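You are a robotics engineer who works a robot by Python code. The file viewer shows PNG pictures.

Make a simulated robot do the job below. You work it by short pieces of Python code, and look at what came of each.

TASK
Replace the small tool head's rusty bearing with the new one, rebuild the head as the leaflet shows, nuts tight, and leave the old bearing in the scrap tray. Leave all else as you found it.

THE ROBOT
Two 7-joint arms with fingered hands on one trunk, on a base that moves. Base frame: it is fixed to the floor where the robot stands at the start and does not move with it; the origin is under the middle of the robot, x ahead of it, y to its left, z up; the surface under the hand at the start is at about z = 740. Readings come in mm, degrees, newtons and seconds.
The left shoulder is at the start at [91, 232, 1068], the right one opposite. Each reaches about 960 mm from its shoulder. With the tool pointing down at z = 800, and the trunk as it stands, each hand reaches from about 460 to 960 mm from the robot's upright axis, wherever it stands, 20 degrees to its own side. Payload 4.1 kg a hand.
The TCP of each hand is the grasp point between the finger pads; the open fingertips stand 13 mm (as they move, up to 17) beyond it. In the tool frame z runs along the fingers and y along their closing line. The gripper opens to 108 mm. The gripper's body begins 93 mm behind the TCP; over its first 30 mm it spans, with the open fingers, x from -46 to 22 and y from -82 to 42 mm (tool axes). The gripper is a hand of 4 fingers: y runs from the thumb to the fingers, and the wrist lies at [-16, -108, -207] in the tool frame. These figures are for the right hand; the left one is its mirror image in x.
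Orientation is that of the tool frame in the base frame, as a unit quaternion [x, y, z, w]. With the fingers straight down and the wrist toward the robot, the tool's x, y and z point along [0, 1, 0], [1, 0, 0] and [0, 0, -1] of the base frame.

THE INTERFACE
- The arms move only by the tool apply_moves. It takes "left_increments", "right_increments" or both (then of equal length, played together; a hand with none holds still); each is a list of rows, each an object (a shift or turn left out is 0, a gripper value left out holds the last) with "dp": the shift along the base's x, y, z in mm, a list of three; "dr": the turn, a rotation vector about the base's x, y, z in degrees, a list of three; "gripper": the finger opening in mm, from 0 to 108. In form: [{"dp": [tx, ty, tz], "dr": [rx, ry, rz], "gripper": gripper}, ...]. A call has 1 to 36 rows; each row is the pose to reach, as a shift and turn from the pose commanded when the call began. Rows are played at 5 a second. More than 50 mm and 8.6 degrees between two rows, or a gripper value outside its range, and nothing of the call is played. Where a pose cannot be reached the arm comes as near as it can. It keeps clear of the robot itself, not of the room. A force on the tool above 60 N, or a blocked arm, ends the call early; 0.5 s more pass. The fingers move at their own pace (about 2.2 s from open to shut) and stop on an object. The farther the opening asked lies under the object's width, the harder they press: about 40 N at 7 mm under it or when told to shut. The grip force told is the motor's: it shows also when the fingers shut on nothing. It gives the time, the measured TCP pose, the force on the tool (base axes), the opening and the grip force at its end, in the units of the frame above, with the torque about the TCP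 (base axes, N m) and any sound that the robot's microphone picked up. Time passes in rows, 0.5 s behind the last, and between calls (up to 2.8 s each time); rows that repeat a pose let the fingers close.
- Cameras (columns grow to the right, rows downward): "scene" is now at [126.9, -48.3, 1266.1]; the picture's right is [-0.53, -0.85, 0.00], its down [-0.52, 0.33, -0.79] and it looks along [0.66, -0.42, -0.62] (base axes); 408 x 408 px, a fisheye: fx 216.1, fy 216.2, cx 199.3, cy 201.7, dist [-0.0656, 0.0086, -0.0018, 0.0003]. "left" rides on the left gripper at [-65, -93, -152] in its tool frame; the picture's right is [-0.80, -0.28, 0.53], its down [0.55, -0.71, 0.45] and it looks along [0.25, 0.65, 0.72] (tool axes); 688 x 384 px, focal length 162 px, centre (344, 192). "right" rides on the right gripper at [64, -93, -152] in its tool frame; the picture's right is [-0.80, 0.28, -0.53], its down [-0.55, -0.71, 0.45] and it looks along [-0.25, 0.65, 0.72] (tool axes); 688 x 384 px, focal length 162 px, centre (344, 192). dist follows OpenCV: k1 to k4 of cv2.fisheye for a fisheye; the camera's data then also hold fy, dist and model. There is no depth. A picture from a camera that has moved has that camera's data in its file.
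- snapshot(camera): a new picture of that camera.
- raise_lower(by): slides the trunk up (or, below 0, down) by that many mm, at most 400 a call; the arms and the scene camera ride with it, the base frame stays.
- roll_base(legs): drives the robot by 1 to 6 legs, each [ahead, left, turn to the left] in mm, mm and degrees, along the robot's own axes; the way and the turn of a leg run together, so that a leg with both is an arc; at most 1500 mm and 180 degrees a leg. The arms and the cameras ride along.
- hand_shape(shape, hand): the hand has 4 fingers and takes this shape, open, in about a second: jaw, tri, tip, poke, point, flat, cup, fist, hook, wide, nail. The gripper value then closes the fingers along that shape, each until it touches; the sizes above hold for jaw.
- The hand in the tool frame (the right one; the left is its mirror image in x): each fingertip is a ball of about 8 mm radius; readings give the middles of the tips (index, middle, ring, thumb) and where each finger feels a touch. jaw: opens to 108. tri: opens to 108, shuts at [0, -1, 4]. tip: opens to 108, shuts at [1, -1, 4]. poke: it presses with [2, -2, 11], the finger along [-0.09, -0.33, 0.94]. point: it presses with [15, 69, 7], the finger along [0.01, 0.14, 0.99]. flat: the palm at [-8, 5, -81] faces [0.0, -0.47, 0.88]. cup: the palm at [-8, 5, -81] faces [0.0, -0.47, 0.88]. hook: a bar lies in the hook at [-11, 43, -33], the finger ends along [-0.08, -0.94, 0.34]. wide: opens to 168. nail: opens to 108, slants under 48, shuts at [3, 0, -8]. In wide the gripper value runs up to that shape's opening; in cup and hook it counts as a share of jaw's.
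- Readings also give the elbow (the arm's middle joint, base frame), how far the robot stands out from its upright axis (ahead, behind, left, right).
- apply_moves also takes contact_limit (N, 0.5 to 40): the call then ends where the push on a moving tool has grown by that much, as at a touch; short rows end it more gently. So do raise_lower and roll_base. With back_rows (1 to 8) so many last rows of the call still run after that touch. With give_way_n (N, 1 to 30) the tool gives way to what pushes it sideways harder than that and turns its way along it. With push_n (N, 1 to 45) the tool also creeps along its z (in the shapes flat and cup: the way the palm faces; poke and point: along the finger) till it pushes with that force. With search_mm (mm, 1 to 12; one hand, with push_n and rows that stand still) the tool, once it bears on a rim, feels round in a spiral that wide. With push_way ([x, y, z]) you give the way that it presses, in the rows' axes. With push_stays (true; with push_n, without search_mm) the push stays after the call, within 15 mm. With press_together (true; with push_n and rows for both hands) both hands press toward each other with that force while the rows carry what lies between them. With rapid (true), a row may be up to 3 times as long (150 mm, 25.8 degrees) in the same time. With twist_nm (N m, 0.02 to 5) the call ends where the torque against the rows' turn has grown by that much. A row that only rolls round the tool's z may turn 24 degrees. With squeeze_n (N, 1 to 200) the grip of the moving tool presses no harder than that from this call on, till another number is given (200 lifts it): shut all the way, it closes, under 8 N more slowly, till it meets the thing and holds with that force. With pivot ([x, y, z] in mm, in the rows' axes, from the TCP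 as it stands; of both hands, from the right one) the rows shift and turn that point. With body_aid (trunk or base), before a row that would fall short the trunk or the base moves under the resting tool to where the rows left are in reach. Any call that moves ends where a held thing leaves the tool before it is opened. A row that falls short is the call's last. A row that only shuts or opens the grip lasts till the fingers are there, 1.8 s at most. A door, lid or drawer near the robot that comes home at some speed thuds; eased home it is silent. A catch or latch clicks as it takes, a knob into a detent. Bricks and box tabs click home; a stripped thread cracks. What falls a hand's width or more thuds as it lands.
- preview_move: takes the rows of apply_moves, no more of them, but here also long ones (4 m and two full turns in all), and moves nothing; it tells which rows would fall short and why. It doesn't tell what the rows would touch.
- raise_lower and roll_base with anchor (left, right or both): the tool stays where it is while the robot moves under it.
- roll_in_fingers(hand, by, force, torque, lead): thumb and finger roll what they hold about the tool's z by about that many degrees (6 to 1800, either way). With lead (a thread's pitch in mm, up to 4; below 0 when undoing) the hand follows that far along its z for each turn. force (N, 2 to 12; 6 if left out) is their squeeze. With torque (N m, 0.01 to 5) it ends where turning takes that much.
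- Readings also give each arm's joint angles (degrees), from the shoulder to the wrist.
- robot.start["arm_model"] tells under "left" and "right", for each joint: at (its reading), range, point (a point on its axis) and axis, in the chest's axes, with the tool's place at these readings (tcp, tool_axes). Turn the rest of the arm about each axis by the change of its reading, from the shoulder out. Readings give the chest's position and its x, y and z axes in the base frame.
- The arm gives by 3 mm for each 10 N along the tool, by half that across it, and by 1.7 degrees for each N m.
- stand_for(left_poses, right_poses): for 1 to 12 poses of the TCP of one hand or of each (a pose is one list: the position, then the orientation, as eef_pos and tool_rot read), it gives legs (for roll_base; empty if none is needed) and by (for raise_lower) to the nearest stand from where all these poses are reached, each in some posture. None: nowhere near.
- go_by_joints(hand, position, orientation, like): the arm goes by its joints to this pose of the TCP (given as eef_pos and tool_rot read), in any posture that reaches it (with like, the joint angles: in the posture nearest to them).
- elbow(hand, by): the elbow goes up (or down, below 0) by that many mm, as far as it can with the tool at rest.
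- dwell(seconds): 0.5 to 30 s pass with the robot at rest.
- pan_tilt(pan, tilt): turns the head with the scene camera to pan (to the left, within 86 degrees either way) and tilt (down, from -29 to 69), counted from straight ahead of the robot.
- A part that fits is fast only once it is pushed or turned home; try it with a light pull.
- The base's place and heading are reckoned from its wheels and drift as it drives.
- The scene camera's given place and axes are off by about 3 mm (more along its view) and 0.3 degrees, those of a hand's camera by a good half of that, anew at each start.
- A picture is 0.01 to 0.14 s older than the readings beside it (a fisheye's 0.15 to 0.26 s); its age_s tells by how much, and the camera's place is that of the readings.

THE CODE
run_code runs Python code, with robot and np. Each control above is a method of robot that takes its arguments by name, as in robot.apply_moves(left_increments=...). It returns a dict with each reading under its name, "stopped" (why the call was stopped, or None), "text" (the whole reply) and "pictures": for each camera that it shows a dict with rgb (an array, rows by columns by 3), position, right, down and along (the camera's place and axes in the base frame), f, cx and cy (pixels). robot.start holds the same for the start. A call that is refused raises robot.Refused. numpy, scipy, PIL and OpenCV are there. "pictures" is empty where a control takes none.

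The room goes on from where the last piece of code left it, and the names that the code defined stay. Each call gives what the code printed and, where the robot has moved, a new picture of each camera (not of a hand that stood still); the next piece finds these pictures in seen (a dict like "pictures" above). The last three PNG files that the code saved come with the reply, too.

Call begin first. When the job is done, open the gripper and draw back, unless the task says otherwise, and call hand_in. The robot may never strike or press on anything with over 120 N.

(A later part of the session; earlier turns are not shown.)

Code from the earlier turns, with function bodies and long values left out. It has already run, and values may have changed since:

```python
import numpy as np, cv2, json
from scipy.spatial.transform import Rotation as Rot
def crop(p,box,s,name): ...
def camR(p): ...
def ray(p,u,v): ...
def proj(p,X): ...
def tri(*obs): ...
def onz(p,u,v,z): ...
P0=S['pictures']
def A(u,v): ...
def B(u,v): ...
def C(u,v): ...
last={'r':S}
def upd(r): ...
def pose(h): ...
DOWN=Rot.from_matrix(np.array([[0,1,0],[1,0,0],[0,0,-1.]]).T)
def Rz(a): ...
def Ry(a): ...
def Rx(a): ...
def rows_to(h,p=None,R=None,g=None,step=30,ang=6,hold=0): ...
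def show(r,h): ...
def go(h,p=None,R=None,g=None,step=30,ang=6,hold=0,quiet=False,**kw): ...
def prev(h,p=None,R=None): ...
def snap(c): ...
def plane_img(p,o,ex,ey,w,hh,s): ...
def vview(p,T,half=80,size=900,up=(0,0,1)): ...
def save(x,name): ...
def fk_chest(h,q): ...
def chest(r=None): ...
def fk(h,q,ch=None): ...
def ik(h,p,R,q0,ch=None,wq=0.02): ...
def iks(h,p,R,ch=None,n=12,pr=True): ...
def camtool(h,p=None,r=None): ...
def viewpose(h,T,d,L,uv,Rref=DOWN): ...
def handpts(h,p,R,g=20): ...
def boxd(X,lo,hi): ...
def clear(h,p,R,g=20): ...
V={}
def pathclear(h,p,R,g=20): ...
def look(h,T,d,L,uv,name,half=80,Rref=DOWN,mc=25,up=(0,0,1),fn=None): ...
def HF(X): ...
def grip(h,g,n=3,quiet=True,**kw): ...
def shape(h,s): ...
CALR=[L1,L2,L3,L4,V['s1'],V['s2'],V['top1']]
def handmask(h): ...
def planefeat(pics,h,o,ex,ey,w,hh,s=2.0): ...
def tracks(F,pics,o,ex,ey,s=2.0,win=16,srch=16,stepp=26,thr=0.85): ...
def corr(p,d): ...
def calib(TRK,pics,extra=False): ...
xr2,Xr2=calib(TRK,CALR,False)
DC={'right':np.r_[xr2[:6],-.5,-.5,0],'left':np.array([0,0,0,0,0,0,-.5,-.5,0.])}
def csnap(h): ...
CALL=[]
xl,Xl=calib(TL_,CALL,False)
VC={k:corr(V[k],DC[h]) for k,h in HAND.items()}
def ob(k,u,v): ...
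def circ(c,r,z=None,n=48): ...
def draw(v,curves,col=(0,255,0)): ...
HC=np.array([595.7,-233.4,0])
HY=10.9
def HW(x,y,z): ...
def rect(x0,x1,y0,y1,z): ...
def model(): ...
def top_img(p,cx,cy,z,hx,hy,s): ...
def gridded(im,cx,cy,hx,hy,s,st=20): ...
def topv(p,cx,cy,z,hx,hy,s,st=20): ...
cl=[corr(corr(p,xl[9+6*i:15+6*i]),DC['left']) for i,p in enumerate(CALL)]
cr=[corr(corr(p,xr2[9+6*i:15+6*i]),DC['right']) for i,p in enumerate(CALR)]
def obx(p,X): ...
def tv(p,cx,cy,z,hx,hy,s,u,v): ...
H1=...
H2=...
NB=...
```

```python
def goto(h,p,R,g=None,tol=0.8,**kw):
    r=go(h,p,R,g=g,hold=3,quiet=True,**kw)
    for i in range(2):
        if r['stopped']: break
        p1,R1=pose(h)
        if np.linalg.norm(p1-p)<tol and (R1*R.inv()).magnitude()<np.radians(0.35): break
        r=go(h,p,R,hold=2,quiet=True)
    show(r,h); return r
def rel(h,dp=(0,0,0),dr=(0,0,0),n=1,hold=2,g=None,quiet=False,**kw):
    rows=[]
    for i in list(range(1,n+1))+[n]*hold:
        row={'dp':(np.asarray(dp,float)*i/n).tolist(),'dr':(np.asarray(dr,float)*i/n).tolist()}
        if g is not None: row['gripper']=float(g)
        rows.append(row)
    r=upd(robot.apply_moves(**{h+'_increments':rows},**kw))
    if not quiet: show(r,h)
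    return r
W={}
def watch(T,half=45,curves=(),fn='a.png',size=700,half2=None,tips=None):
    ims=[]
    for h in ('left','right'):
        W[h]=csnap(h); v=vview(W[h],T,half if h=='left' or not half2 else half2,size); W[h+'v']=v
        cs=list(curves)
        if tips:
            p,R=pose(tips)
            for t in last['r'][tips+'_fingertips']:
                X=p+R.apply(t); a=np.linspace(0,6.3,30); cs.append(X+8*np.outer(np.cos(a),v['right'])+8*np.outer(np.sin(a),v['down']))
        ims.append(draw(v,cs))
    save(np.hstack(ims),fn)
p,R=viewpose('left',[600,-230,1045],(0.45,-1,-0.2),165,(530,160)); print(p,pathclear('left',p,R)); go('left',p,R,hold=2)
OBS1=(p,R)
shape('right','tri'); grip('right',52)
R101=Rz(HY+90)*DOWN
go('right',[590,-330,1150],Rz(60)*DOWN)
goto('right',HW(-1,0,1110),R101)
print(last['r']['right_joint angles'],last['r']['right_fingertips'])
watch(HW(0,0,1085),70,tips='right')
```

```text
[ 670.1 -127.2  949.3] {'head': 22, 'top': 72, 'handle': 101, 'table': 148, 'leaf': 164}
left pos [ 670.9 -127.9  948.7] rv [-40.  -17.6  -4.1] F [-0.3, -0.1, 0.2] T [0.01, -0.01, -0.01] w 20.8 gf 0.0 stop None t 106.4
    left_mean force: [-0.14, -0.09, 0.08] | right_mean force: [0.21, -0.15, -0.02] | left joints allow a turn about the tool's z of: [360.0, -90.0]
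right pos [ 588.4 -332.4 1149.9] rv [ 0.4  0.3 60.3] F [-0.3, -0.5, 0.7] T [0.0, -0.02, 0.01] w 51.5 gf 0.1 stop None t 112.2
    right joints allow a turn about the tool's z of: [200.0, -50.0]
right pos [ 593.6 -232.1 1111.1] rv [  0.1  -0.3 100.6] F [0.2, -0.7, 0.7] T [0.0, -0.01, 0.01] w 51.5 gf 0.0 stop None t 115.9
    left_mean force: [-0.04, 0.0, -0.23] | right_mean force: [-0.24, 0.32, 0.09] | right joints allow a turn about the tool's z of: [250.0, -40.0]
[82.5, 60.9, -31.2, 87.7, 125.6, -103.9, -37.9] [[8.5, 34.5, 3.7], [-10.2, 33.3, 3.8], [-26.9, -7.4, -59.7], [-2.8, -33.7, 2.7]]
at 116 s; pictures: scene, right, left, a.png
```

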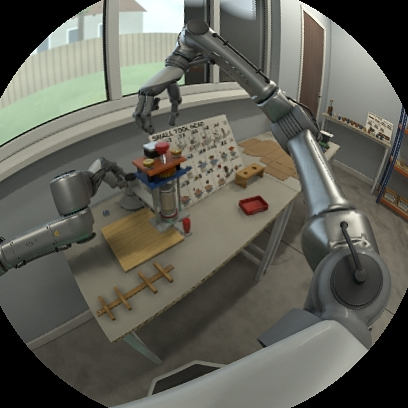

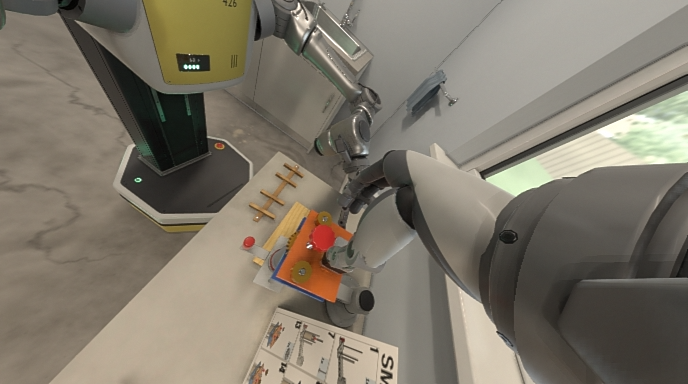

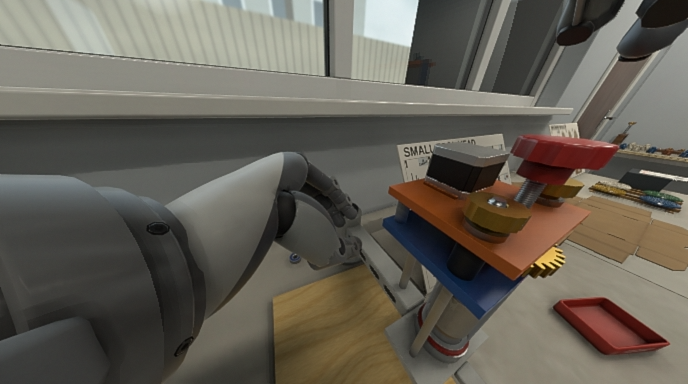

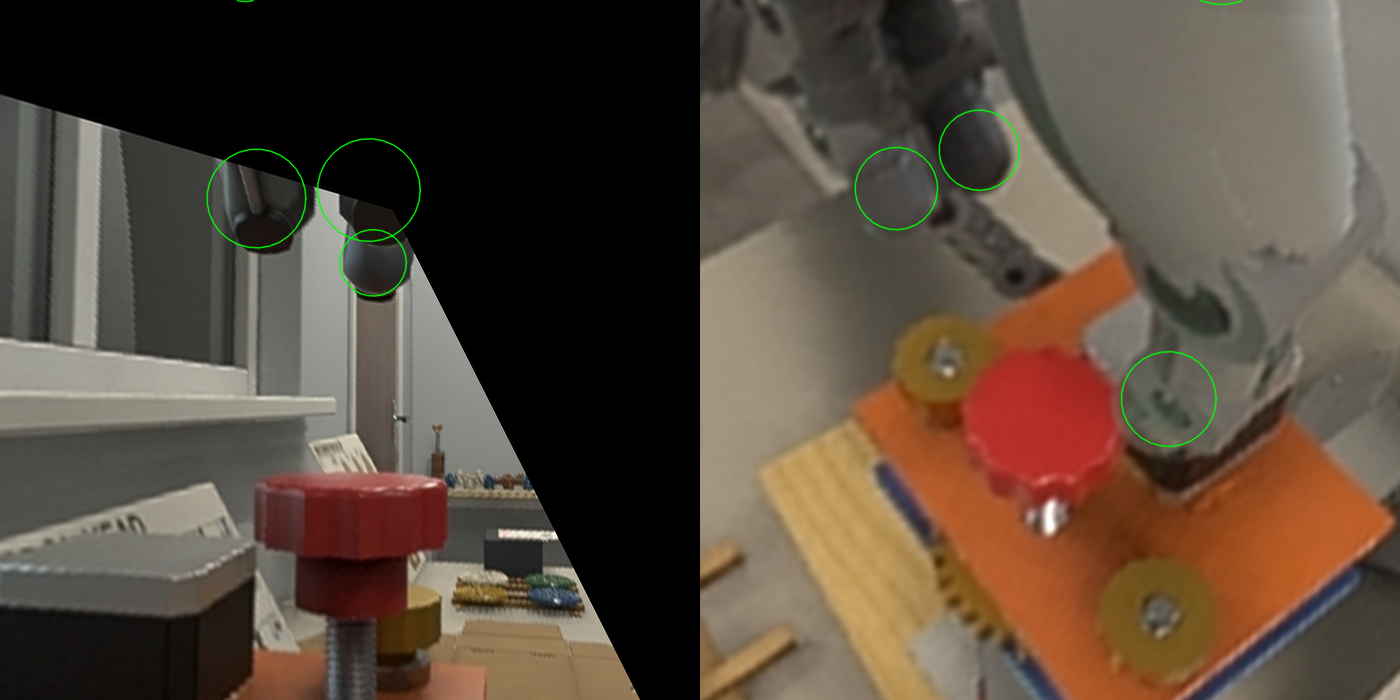

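```python
r=go('right',HW(-1,0,1056.2),R101,step=10,hold=3,contact_limit=4)
r=grip('right',0,n=6,quiet=False,squeeze_n=15)
r=rel('right',hold=4)
print(r['right_fingertips'])
watch(HW(0,0,1055),45,tips='right')
```

```text
right pos [ 594.7 -234.1 1056.3] rv [  0.2   0.  100.8] F [0.4, -0.2, -0.3] T [0.01, -0.02, 0.0] w 51.5 gf 0.0 stop None t 118.9
    left_mean force: [0.22, 0.18, -0.27] | right_mean force: [0.46, 0.3, -0.35] | right joints allow a turn about the tool's z of: [250.0, -110.0]
right pos [ 594.5 -233.6 1056.7] rv [  0.2   0.  100.8] F [-0.7, 1.8, -0.1] T [0.08, 0.02, 0.02] w 29.8 gf 14.2 stop None t 121.4
    left_mean force: [0.0, -0.02, -0.04] | right_mean force: [-0.08, 0.95, 0.08] | right_touch: [[6.9, 17.3, 3.6], [-7.8, 17.1, 3.7], -, [0.0, -18.5, 3.1]] | right joints allow a turn about the tool's z of: [250.0, -110.0]
right pos [ 594.3 -233.7 1056.8] rv [  0.3  -0.1 100.8] F [0.3, 1.1, 0.1] T [0.04, 0.01, 0.01] w 29.4 gf 15.2 stop None t 122.9
    left_mean force: [0.05, -0.01, 0.07] | right_mean force: [-0.55, 1.11, 0.24] | right_touch: [[6.9, 17.4, 5.2], [-9.1, 17.2, 3.3], -, [-0.8, -17.6, 2.6]] | right joints allow a turn about the tool's z of: [250.0, -110.0]
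[[10.5, 21.5, 4.9], [-10.2, 22.0, 4.1], [-27.0, -4.0, -70.7], [-1.0, -23.5, 3.2]]
at 123 s; pictures: scene, right, a.png
```

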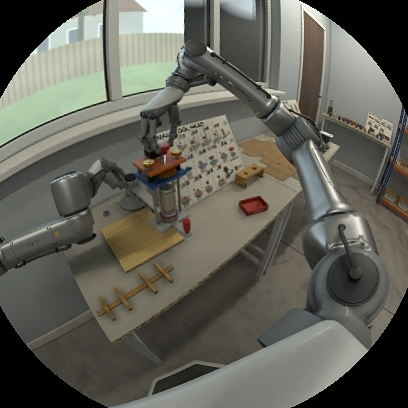

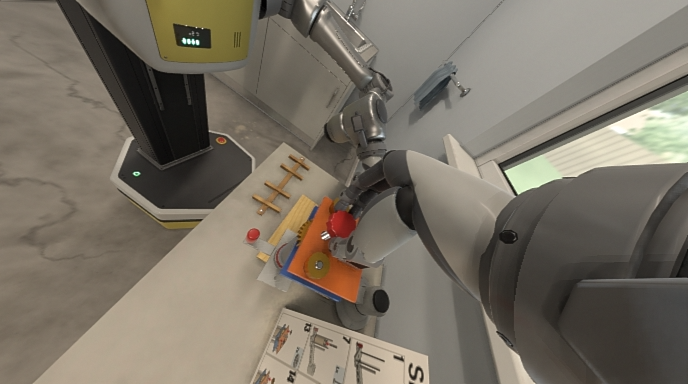

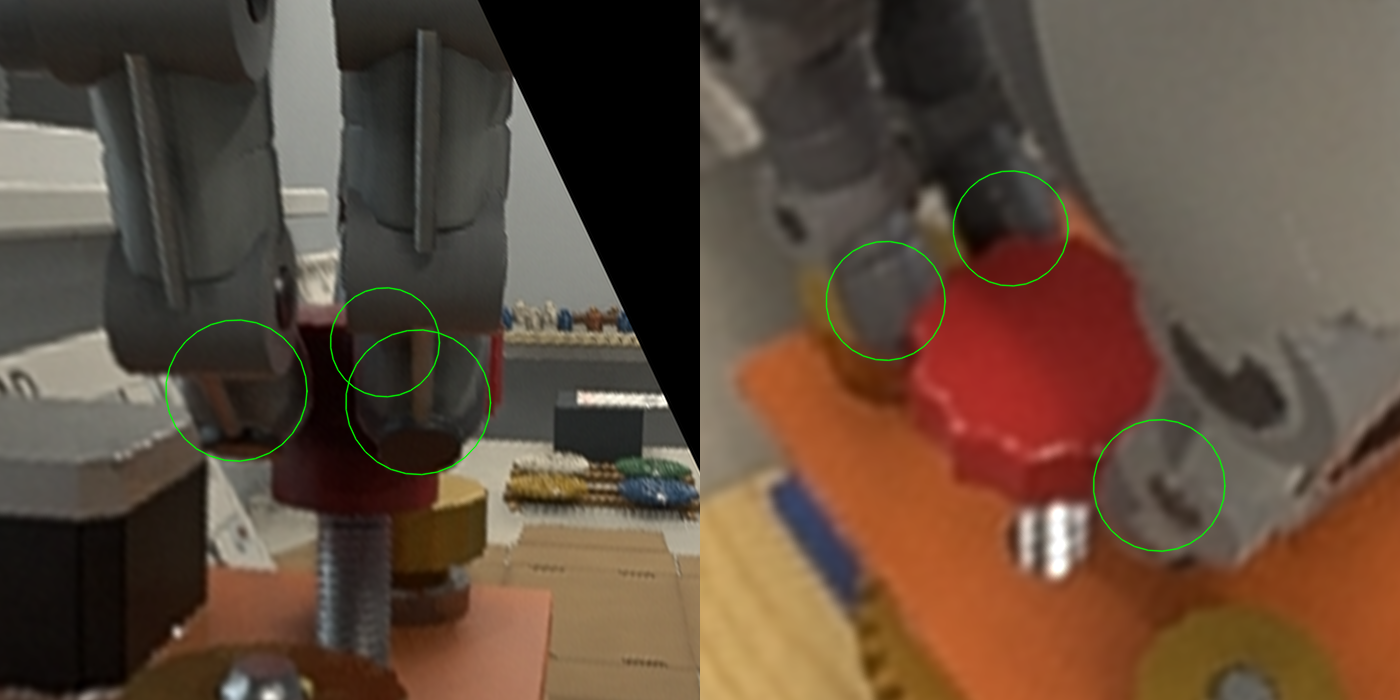

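```python
REC={}
def rec(name,h='right'):
    p,R=pose(h); REC[name]={'p':p,'R':R,'own':csnap(h),'oth':csnap('left' if h=='right' else 'right'),'r':{k:v for k,v in last['r'].items() if k!='pictures'}}
rec('knob_seat')
def brief(r,h='right'):
    print(np.array(r[h+'_eef_pos']),'F',r.get(h+'_mean force',r[h+'_ft_force']),'T',r[h+'_wrist_torque'],'w',r[h+'_gripper_width'],'gf',r[h+'_gripper_force'],r['stopped'] or '',r.get('sound',''))
def steps(h,dp,n,flim=8,**kw):
    for i in range(n):
        r=rel(h,dp,hold=3,quiet=True,**kw); brief(r,h)
        ex=[l for l in r['text'].split('\n') if 'sound' in l or 'heard' in l or 'click' in l]
        if ex: print(ex)
        if r['stopped'] or np.linalg.norm(r.get(h+'_mean force',r[h+'_ft_force']))>flim: break
    return r
r=steps('right',(0,0,1),5,flim=7)
watch(HW(0,0,1035),45)
```

```text
[ 594.4 -233.7 1056.7] F [-0.47, 0.97, 0.17] T [0.03, 0.0, -0.05] w 29.5 gf 14.9  
[ 594.6 -235.2 1058.1] F [0.02, 0.71, -0.96] T [0.04, 0.02, 0.02] w 28.3 gf 15.0  
[ 596.3 -234.1 1057.4] F [0.13, -0.08, -0.89] T [0.01, -0.01, 0.0] w 28.2 gf 15.4  
[ 595.5 -233.5 1059.9] F [0.12, 0.16, -1.1] T [0.01, 0.03, 0.02] w 28.2 gf 15.1  
[ 594.5 -234.  1059.2] F [-0.43, 0.04, -1.11] T [0.0, -0.01, -0.01] w 28.2 gf 14.6
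at 129 s; pictures: scene, a.png
```

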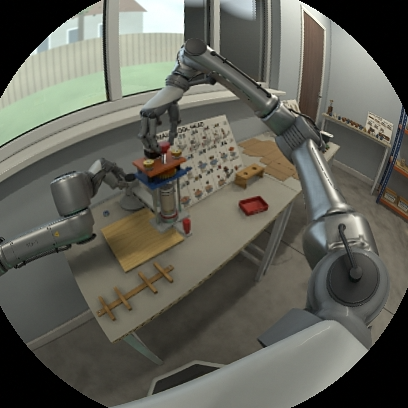

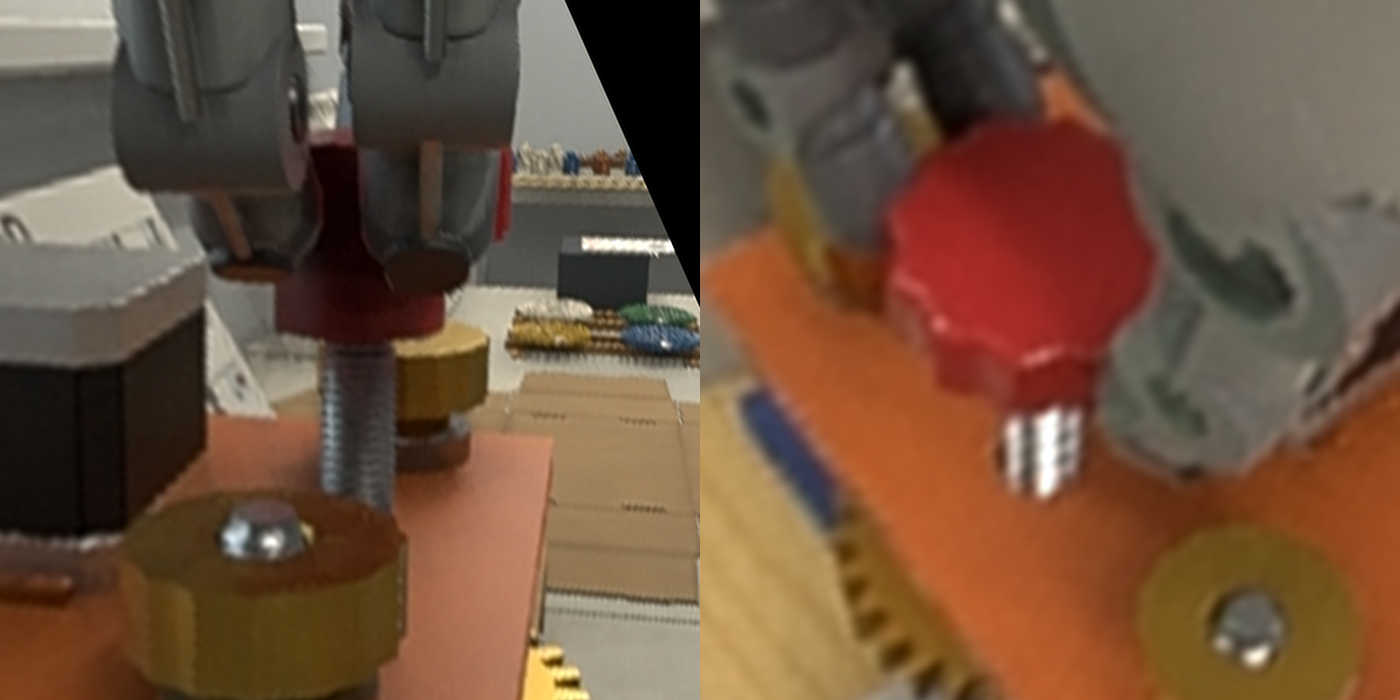

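```python
r=steps('right',(0,0,3),4,flim=6)
watch(HW(0,0,1035),45)
```

```text
[ 593.7 -235.1 1063.1] F [-0.16, 0.62, -1.26] T [0.01, -0.01, -0.02] w 28.2 gf 14.8  
[ 594.2 -234.  1065. ] F [-0.07, 1.0, -0.7] T [0.04, 0.06, 0.01] w 28.0 gf 14.7  
[ 595.1 -234.1 1069.6] F [-0.36, 0.47, -1.12] T [0.03, -0.02, -0.03] w 28.0 gf 14.8  
[ 595.3 -234.2 1072.3] F [-0.03, 0.38, -1.22] T [0.06, 0.02, 0.03] w 28.0 gf 15.6
at 135 s; pictures: scene, right, a.png
```

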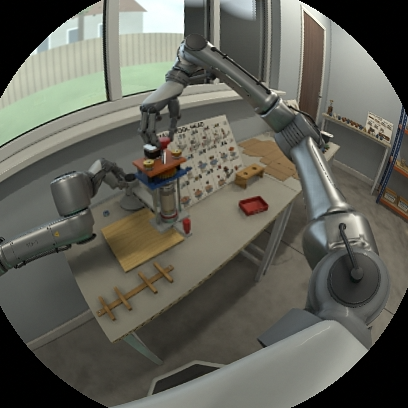

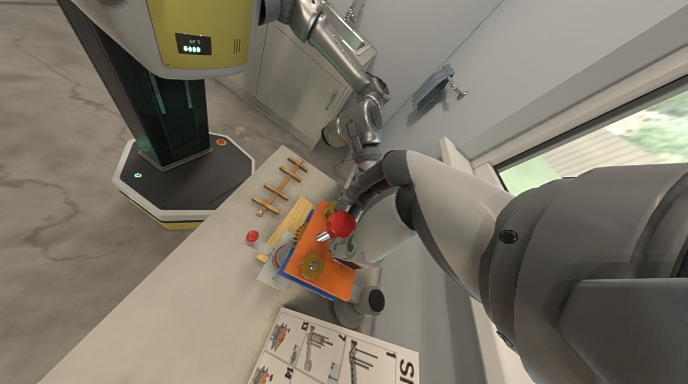

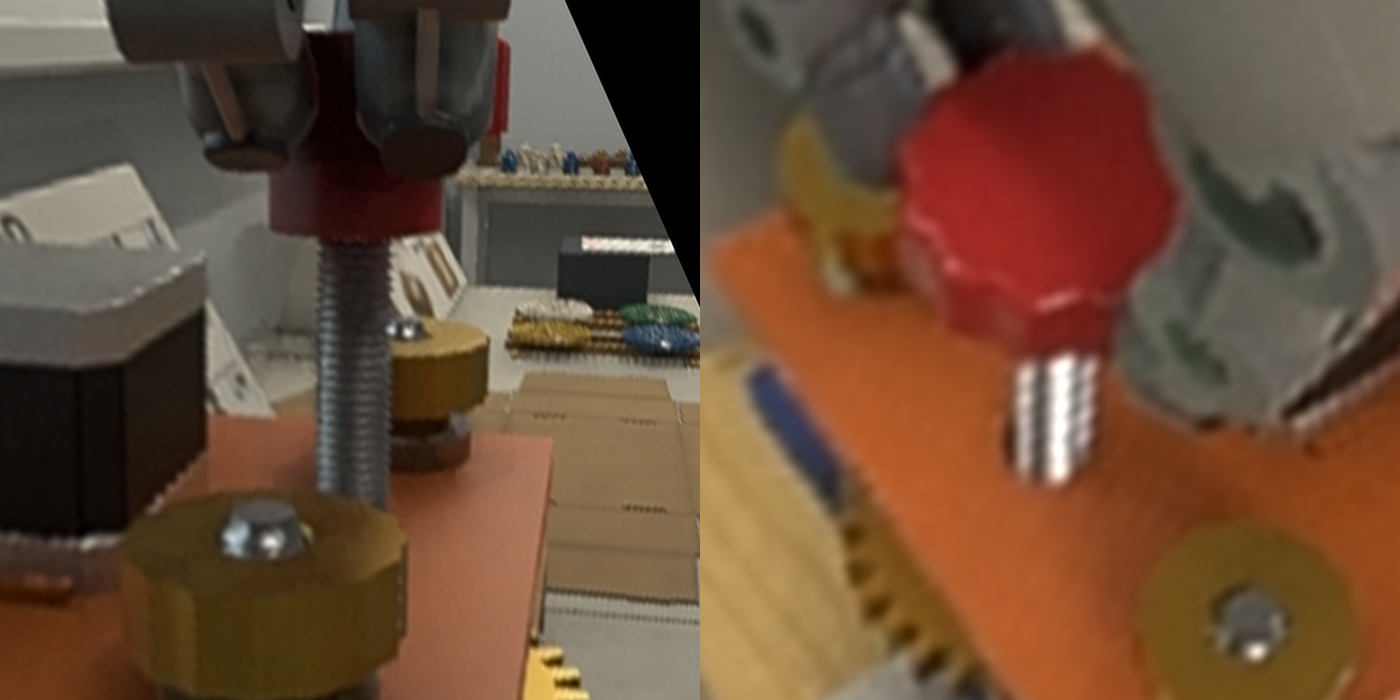

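```python
a=vview(REC['knob_seat']['oth'],HW(0,0,900),70,700); b=vview(W['left'],HW(0,0,900),70,700)
save(np.hstack([a['rgb'],b['rgb']]),'a.png')
sc=snap('scene')
a=vview(P0['scene'],HW(0,0,920),90,700); b=vview(sc,HW(0,0,920),90,700)
save(np.hstack([a['rgb'],b['rgb']]),'b.png')
a=vview(REC['knob_seat']['oth'],HW(0,0,1030),22,700); b=vview(W['left'],HW(0,0,1030),22,700)
save(np.hstack([a['rgb'],b['rgb']]),'c.png')
```

```text
at 135 s; pictures: a.png, b.png, c.png
```

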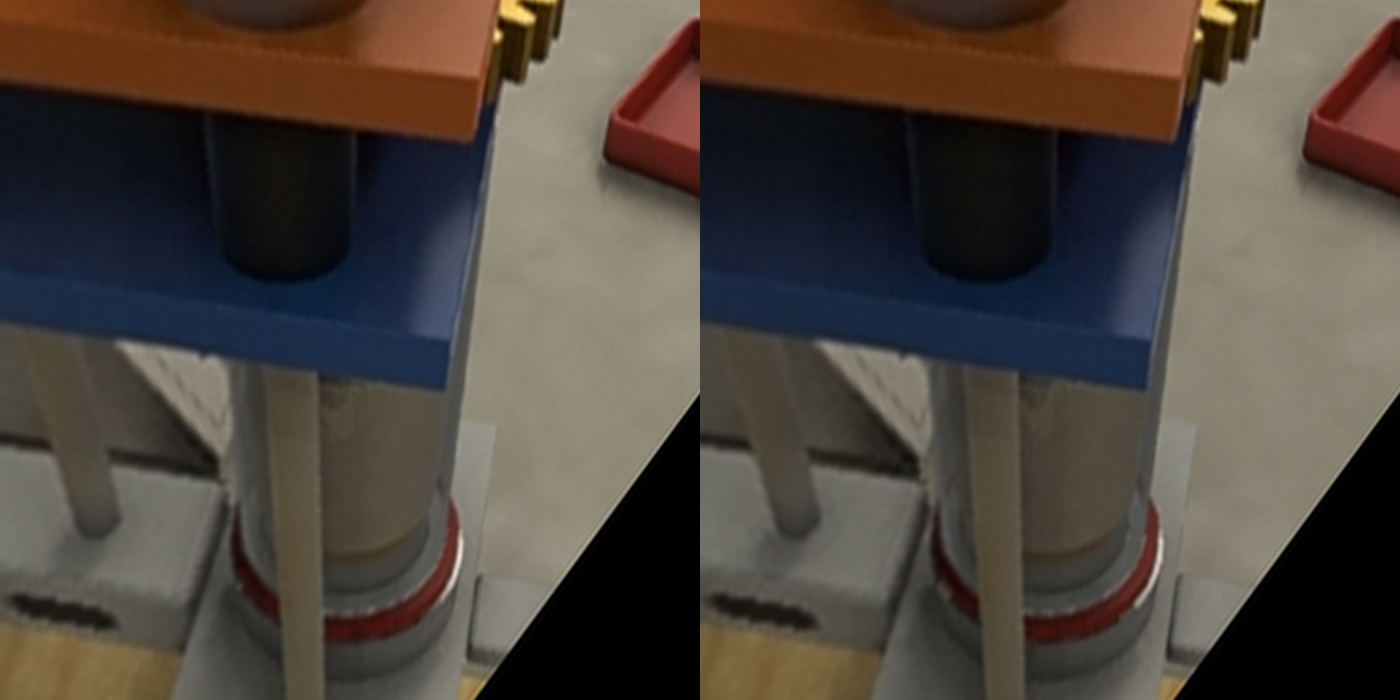

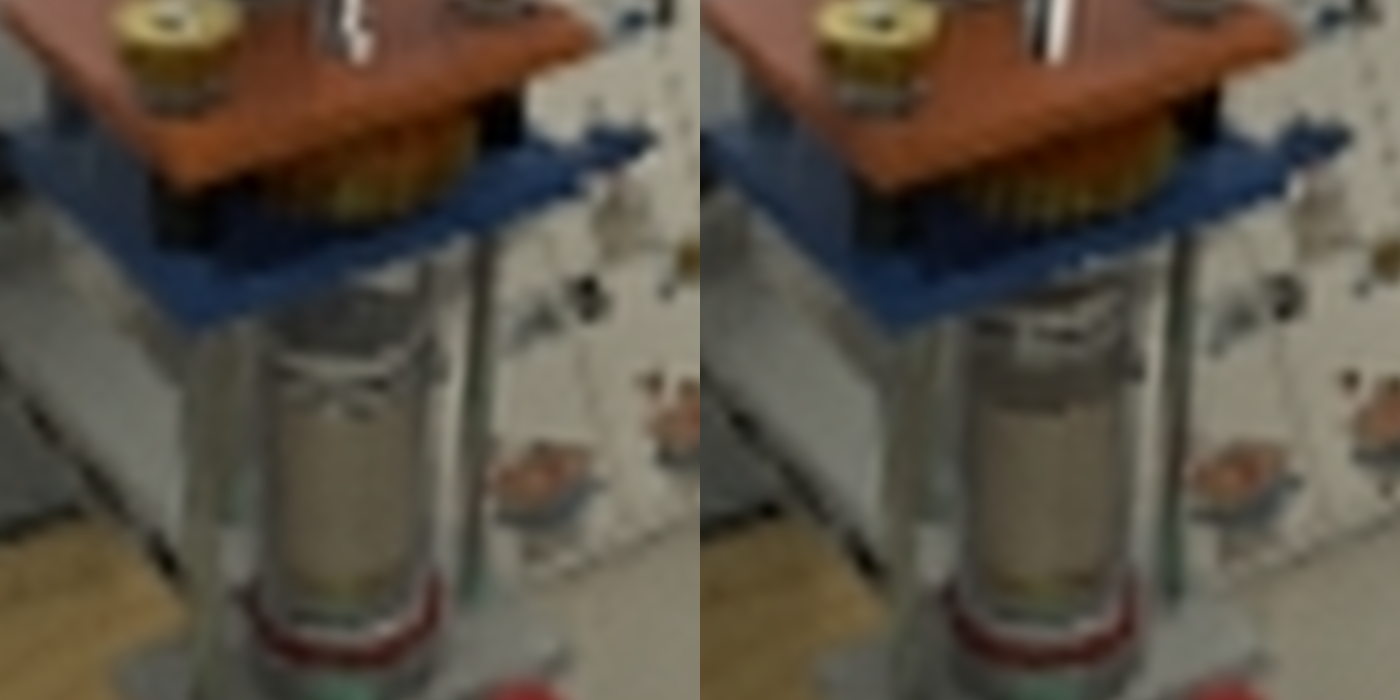

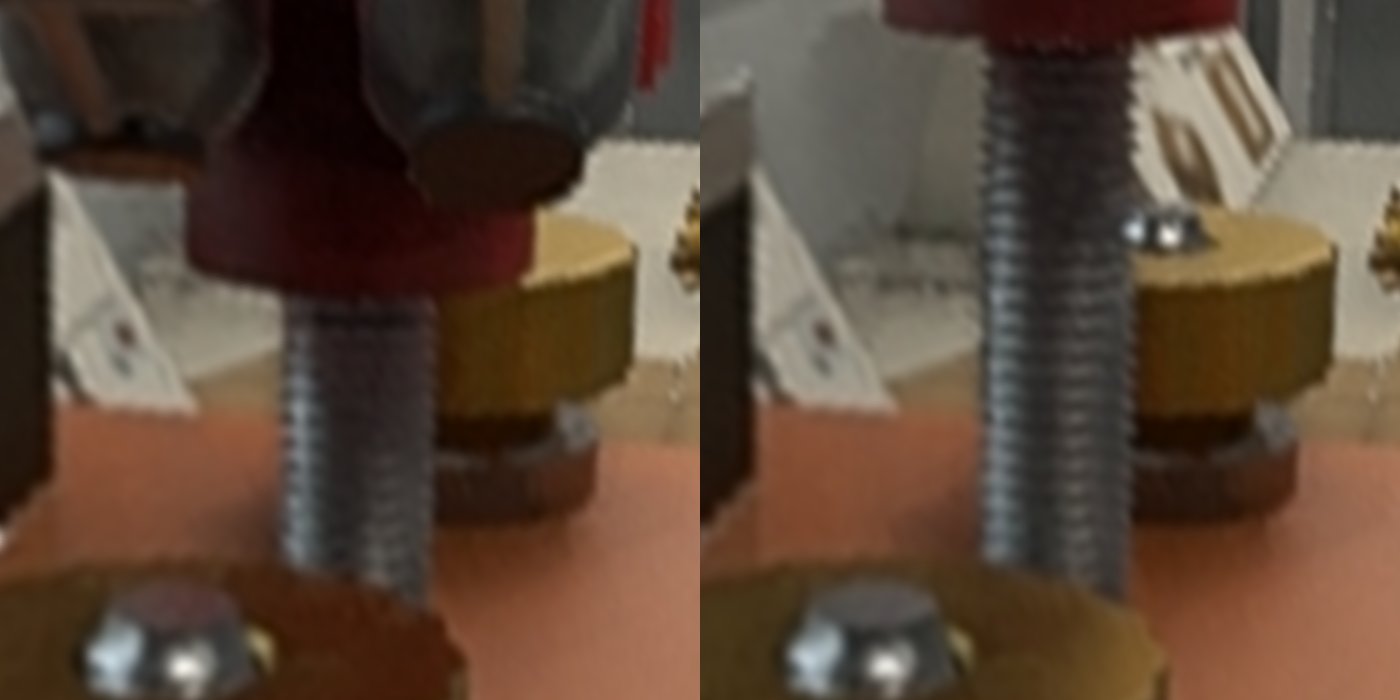

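```python
def zmarks(v,c,r,zs):
    im=draw(v,[circ(np.r_[c[:2],z],r) for z in zs])
    for z in zs:
        q=proj(v,np.r_[c[:2],z]+v['right']*(r+2)); cv2.putText(im,str(z),(int(q[0]),int(q[1])),0,.5,(0,255,0),1)
    return im
ims=[]
for p in (cr[5],cr[0],cl[7]):
    v=vview(p,HW(0,0,925),55,660); ims.append(np.vstack([v['rgb'],zmarks(v,HC,25,[900,920,940,960])]))
save(np.hstack(ims),'a.png')
```

```text
at 135 s; pictures: a.png
```

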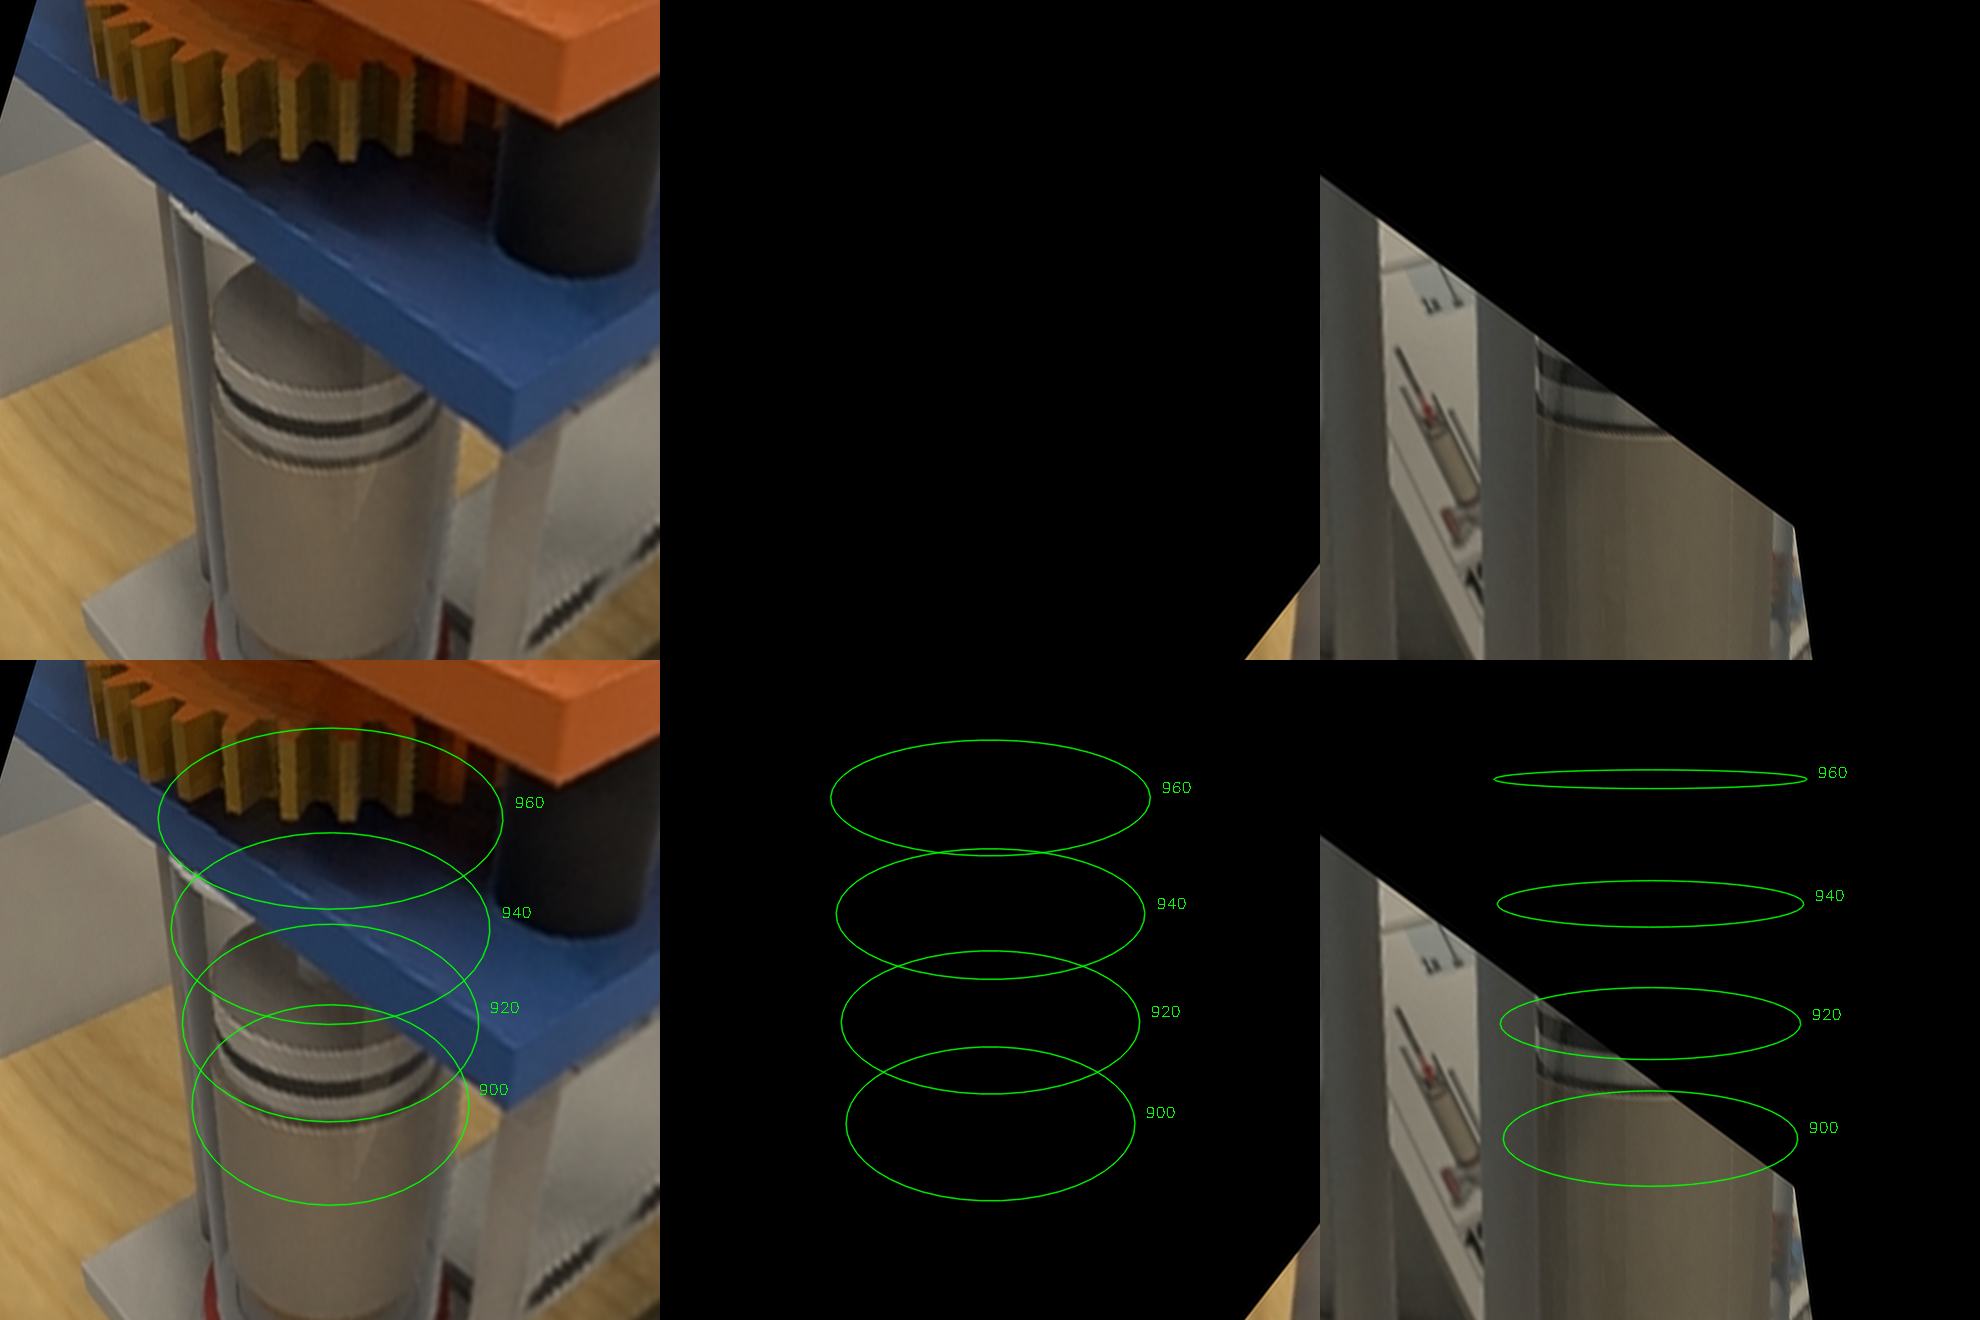

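```python
def frame(z,y):
    z=np.asarray(z,float);z=z/np.linalg.norm(z);y=np.asarray(y,float);y=y-z*(y@z);y/=np.linalg.norm(y)
    return Rot.from_matrix(np.c_[np.cross(y,z),y,z])
for az in (0,-20,-35):
    for el in (0,15):
        a=np.radians(HY+az); zz=np.array([np.cos(a)*np.cos(np.radians(el)),np.sin(a)*np.cos(np.radians(el)),-np.sin(np.radians(el))]); R=frame(zz,[np.sin(a),-np.cos(a),0])
        q,e,m=ik('left',HW(0,0,1040)-4*zz,R,last['r']['left_joint angles'],wq=0.05); print(az,el,q,round(e,1),round(m),fk('left',q)[2][3],fk('left',q)[2][5])
print(last['r']['left_joint angles'])
```

```text
0 0 [ 89.6   9.5 -82.4 104.7  -5.5 -86.5   8.3] 0.0 28 [ 468.5  154.7 1042. ] [ 368.1 -167.1 1056.1]
0 15 [107.2  16.  -89.9 108.7  19.1 -79.6  29.4] 0.0 35 [ 457.5  160.9 1167.6] [ 379.3 -164.9 1110.2]
-20 0 [ 82.7  19.7 -78.9 111.  -10.3 -61.    4.3] 0.0 33 [ 474.6  234.  1017.2] [ 404.5  -93.2 1056.1]
-20 15 [ 91.3  23.  -78.5 113.2  10.7 -60.2   9.5] 0.0 31 [ 477.1  237.2 1081.6] [ 415.8  -95.  1110.2]
-35 0 [ 78.9  26.3 -76.  110.4 -11.4 -37.7   3. ] 0.0 34 [ 470.   283.8 1006.4] [ 447.3  -48.5 1056.1]
-35 15 [ 88.4  29.4 -77.5 112.9  12.9 -38.7   2.2] 0.0 31 [ 474.   284.  1075.5] [ 457.7  -53.2 1110.2]
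[75.8, 35.3, -72.5, 111.9, 18.2, -60.9, 119.3]
at 135 s; pictures: none, as the robot has not moved
```

```python
r=steps('right',(0,0,4),2,flim=6)
a=np.radians(HY-15);el=np.radians(10); ZR=np.array([np.cos(a)*np.cos(el),np.sin(a)*np.cos(el),-np.sin(el)]); RROD=frame(ZR,[np.sin(a),-np.cos(a),0])
def handsd(h,p,R,g=20):
    o='right' if h=='left' else 'left'; X,ra=handpts(h,np.asarray(p,float),R,g); po,Ro=pose(o); Y,rb=handpts(o,po,Ro,last['r'][o+'_gripper_width'])
    return (np.linalg.norm(X[:,None]-Y[None],axis=-1)-ra[:,None]-rb[None]).min()
def pathd(h,p,R,g=20):
    p0,R0=pose(h); dr=(R*R0.inv()).as_rotvec()
    return round(min(handsd(h,p0+(np.asarray(p)-p0)*s,Rot.from_rotvec(dr*s)*R0,g) for s in np.linspace(0,1,12)))
def safe(h,p,R,mc=20,g=None,precise=False,**kw):
    c=pathclear(h,p,R,last['r'][h+'_gripper_width']); c['hands']=pathd(h,p,R)
    pv=robot.preview_move(**{h+'_increments':rows_to(h,p,R)})
    if min(c.values())<mc or 'every row is in reach' not in pv['text']: print('NOT OK',c,pv['text']); raise RuntimeError('path')
    return goto(h,p,R,g=g,**kw) if precise else go(h,p,R,g=g,hold=1,**kw)
safe('left',[620,-40,980],pose('left')[1])
shape('left','tip'); grip('left',26)
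safe('left',[540,-60,1040],RROD)
safe('left',HW(0,0,1041)-110*ZR,RROD)
safe('left',HW(0,0,1041)-70*ZR,RROD,precise=True,mc=10)
print(last['r']['left_joint angles'],last['r']['left_fingertips'])
watch(HW(-20,0,1040),80,tips='left')
```

```text
[ 594.3 -235.4 1074.4] F [-0.15, 0.62, -1.19] T [0.02, 0.0, 0.0] w 28.0 gf 14.6  
[ 594.3 -234.5 1080.1] F [-0.08, -0.19, -0.91] T [0.01, 0.0, 0.01] w 28.0 gf 15.1  
left pos [620.7 -40.8 981.9] rv [-40.1 -17.5  -4.1] F [-0.3, 0.1, -0.1] T [0.03, -0.02, 0.05] w 20.8 gf 0.1 stop None t 138.7
    right_touch: [[7.6, 16.1, 5.0], [-7.6, 17.3, 4.3], -, [-0.9, -18.2, 3.0]] | left joints allow a turn about the tool's z of: [360.0, -80.0]
left pos [ 539.1  -61.1 1039.4] rv [ 60.3 -64.5 -76.8] F [-0.4, 0.1, 1.1] T [0.0, 0.02, 0.03] w 24.6 gf 0.0 stop None t 147.4
    right_touch: [[7.1, 16.8, 5.1], [-8.5, 17.3, 3.6], -, [-1.0, -17.7, 3.3]] | left joints allow a turn about the tool's z of: [110.0, -160.0]
left pos [ 486.9 -223.7 1059.6] rv [ 59.9 -64.4 -76.9] F [-0.5, -0.1, -0.4] T [-0.02, 0.03, -0.02] w 24.6 gf 0.0 stop None t 149.3
    right_touch: [[6.9, 16.9, 4.6], [-8.0, 16.7, 3.7], -, [-1.2, -18.1, 2.5]] | left joints allow a turn about the tool's z of: [90.0, -120.0]
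left pos [ 528.5 -228.8 1054.2] rv [ 60.8 -64.9 -77.1] F [-0.1, -0.6, -0.2] T [-0.02, -0.01, -0.02] w 24.6 gf 0.1 stop None t 153.0
    left_mean force: [0.02, -0.19, -0.51] | right_mean force: [-0.31, 0.78, -1.11] | right_touch: [[6.8, 17.4, 4.2], [-8.3, 16.6, 3.8], -, [-1.1, -17.6, 2.6]] | left joints allow a turn about the tool's z of: [70.0, -130.0]
[117.7, 23.5, -100.4, 122.8, 8.9, -71.1, 41.0] [[-0.8, 20.6, 4.1], [10.1, -4.4, -50.2], [27.7, -7.6, -60.1], [0.6, -20.6, 3.1]]
at 153 s; pictures: scene, right, left, a.png
```

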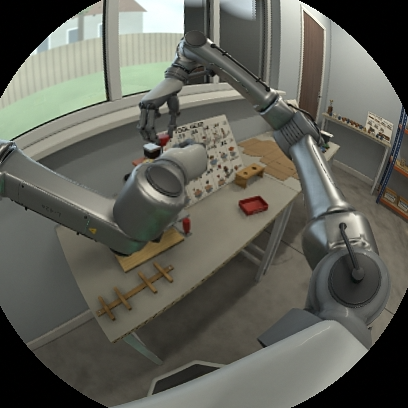

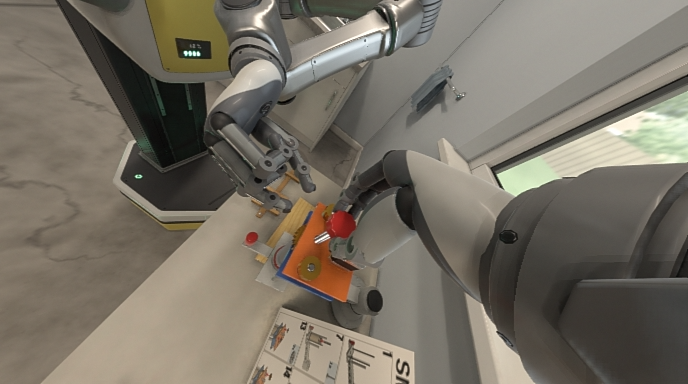

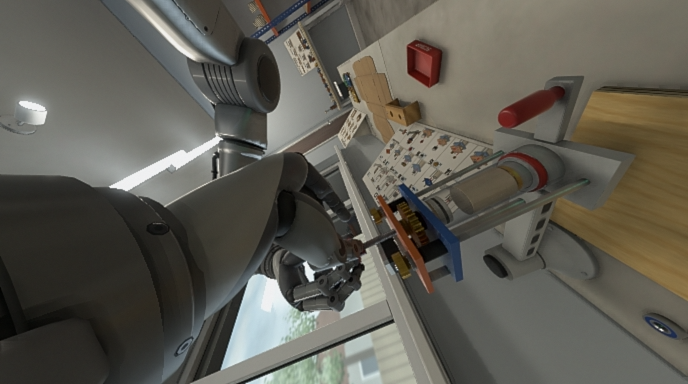

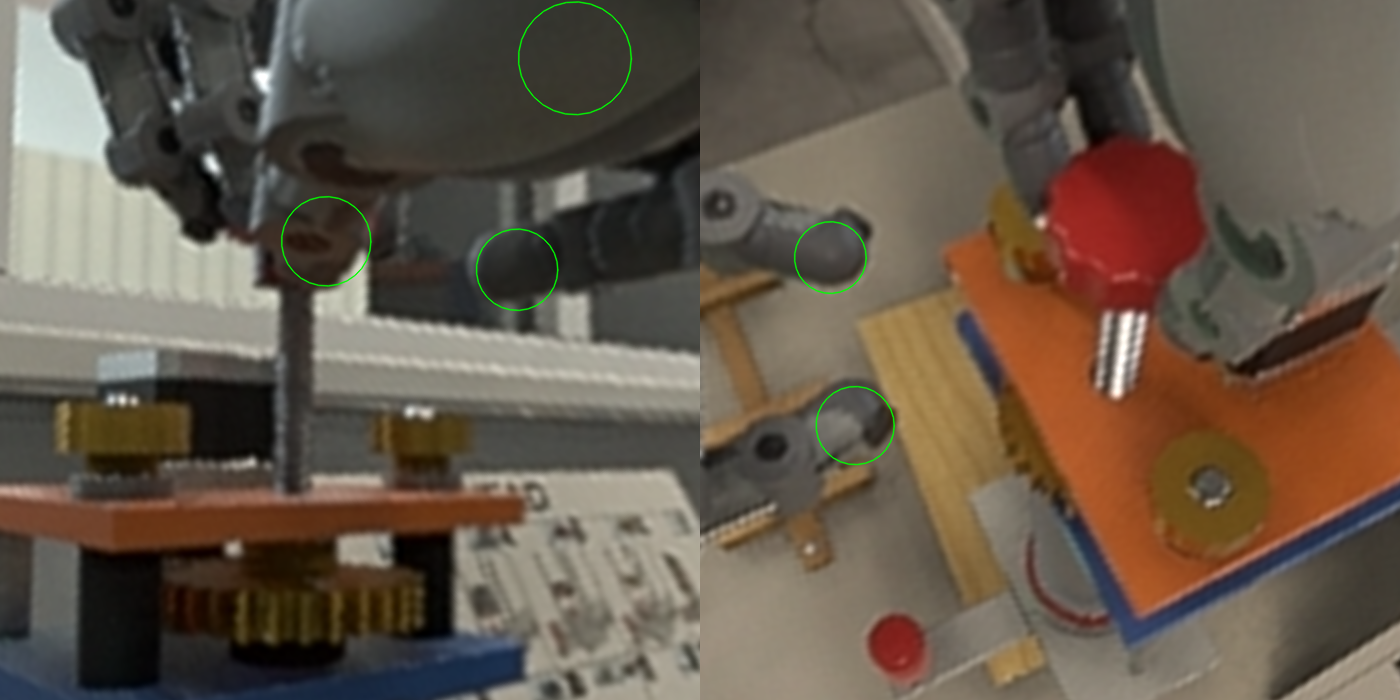

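```python
r=go('left',HW(0,0,1039)-3*ZR,RROD,step=10,hold=3,contact_limit=3)
if not r['stopped']:
    r=grip('left',0,n=6,quiet=False,squeeze_n=20)
    r=rel('left',hold=4)
watch(HW(0,0,1040),55,tips='left')
```

```text
left pos [ 592.7 -232.9 1040.1] rv [ 59.8 -64.2 -77.2] F [-0.6, -0.5, 0.1] T [0.02, 0.02, -0.03] w 24.6 gf 0.0 stop None t 156.8
    left_mean force: [0.05, 0.08, -0.06] | right_mean force: [-0.19, 0.72, -1.09] | right_touch: [[7.3, 17.0, 5.0], [-8.5, 17.2, 3.9], -, [-0.3, -16.9, 1.7]] | left joints allow a turn about the tool's z of: [60.0, -140.0]
left pos [ 593.7 -233.4 1039.9] rv [ 59.8 -64.2 -77.2] F [2.9, -1.0, 0.9] T [0.0, -0.03, -0.02] w 3.9 gf 20.2 stop None t 159.2
    left_mean force: [1.27, -0.39, 0.18] | left_touch: [[-1.5, 4.9, 2.6], -, -, [-1.1, -4.2, 2.0]] | right_mean force: [-1.03, 0.58, -1.11] | right_touch: [[7.4, 15.7, 4.3], [-8.9, 16.7, 4.0], -, [-1.1, -18.7, 2.6]] | left joints allow a turn about the tool's z of: [60.0, -140.0]
left pos [ 593.6 -233.4 1040. ] rv [ 59.8 -64.2 -77.2] F [3.3, -0.4, 0.6] T [0.02, -0.01, 0.03] w 3.9 gf 20.4 stop None t 160.8
    left_mean force: [2.58, -0.73, -0.01] | left_touch: [[-2.3, 4.8, 2.6], -, -, [-0.8, -3.4, 2.1]] | right_mean force: [-1.76, 0.58, -0.97] | right_touch: [[8.6, 16.0, 3.9], [-8.0, 16.9, 4.1], -, [-1.5, -18.0, 2.7]] | left joints allow a turn about the tool's z of: [60.0, -140.0]
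at 161 s; pictures: scene, left, a.png
```

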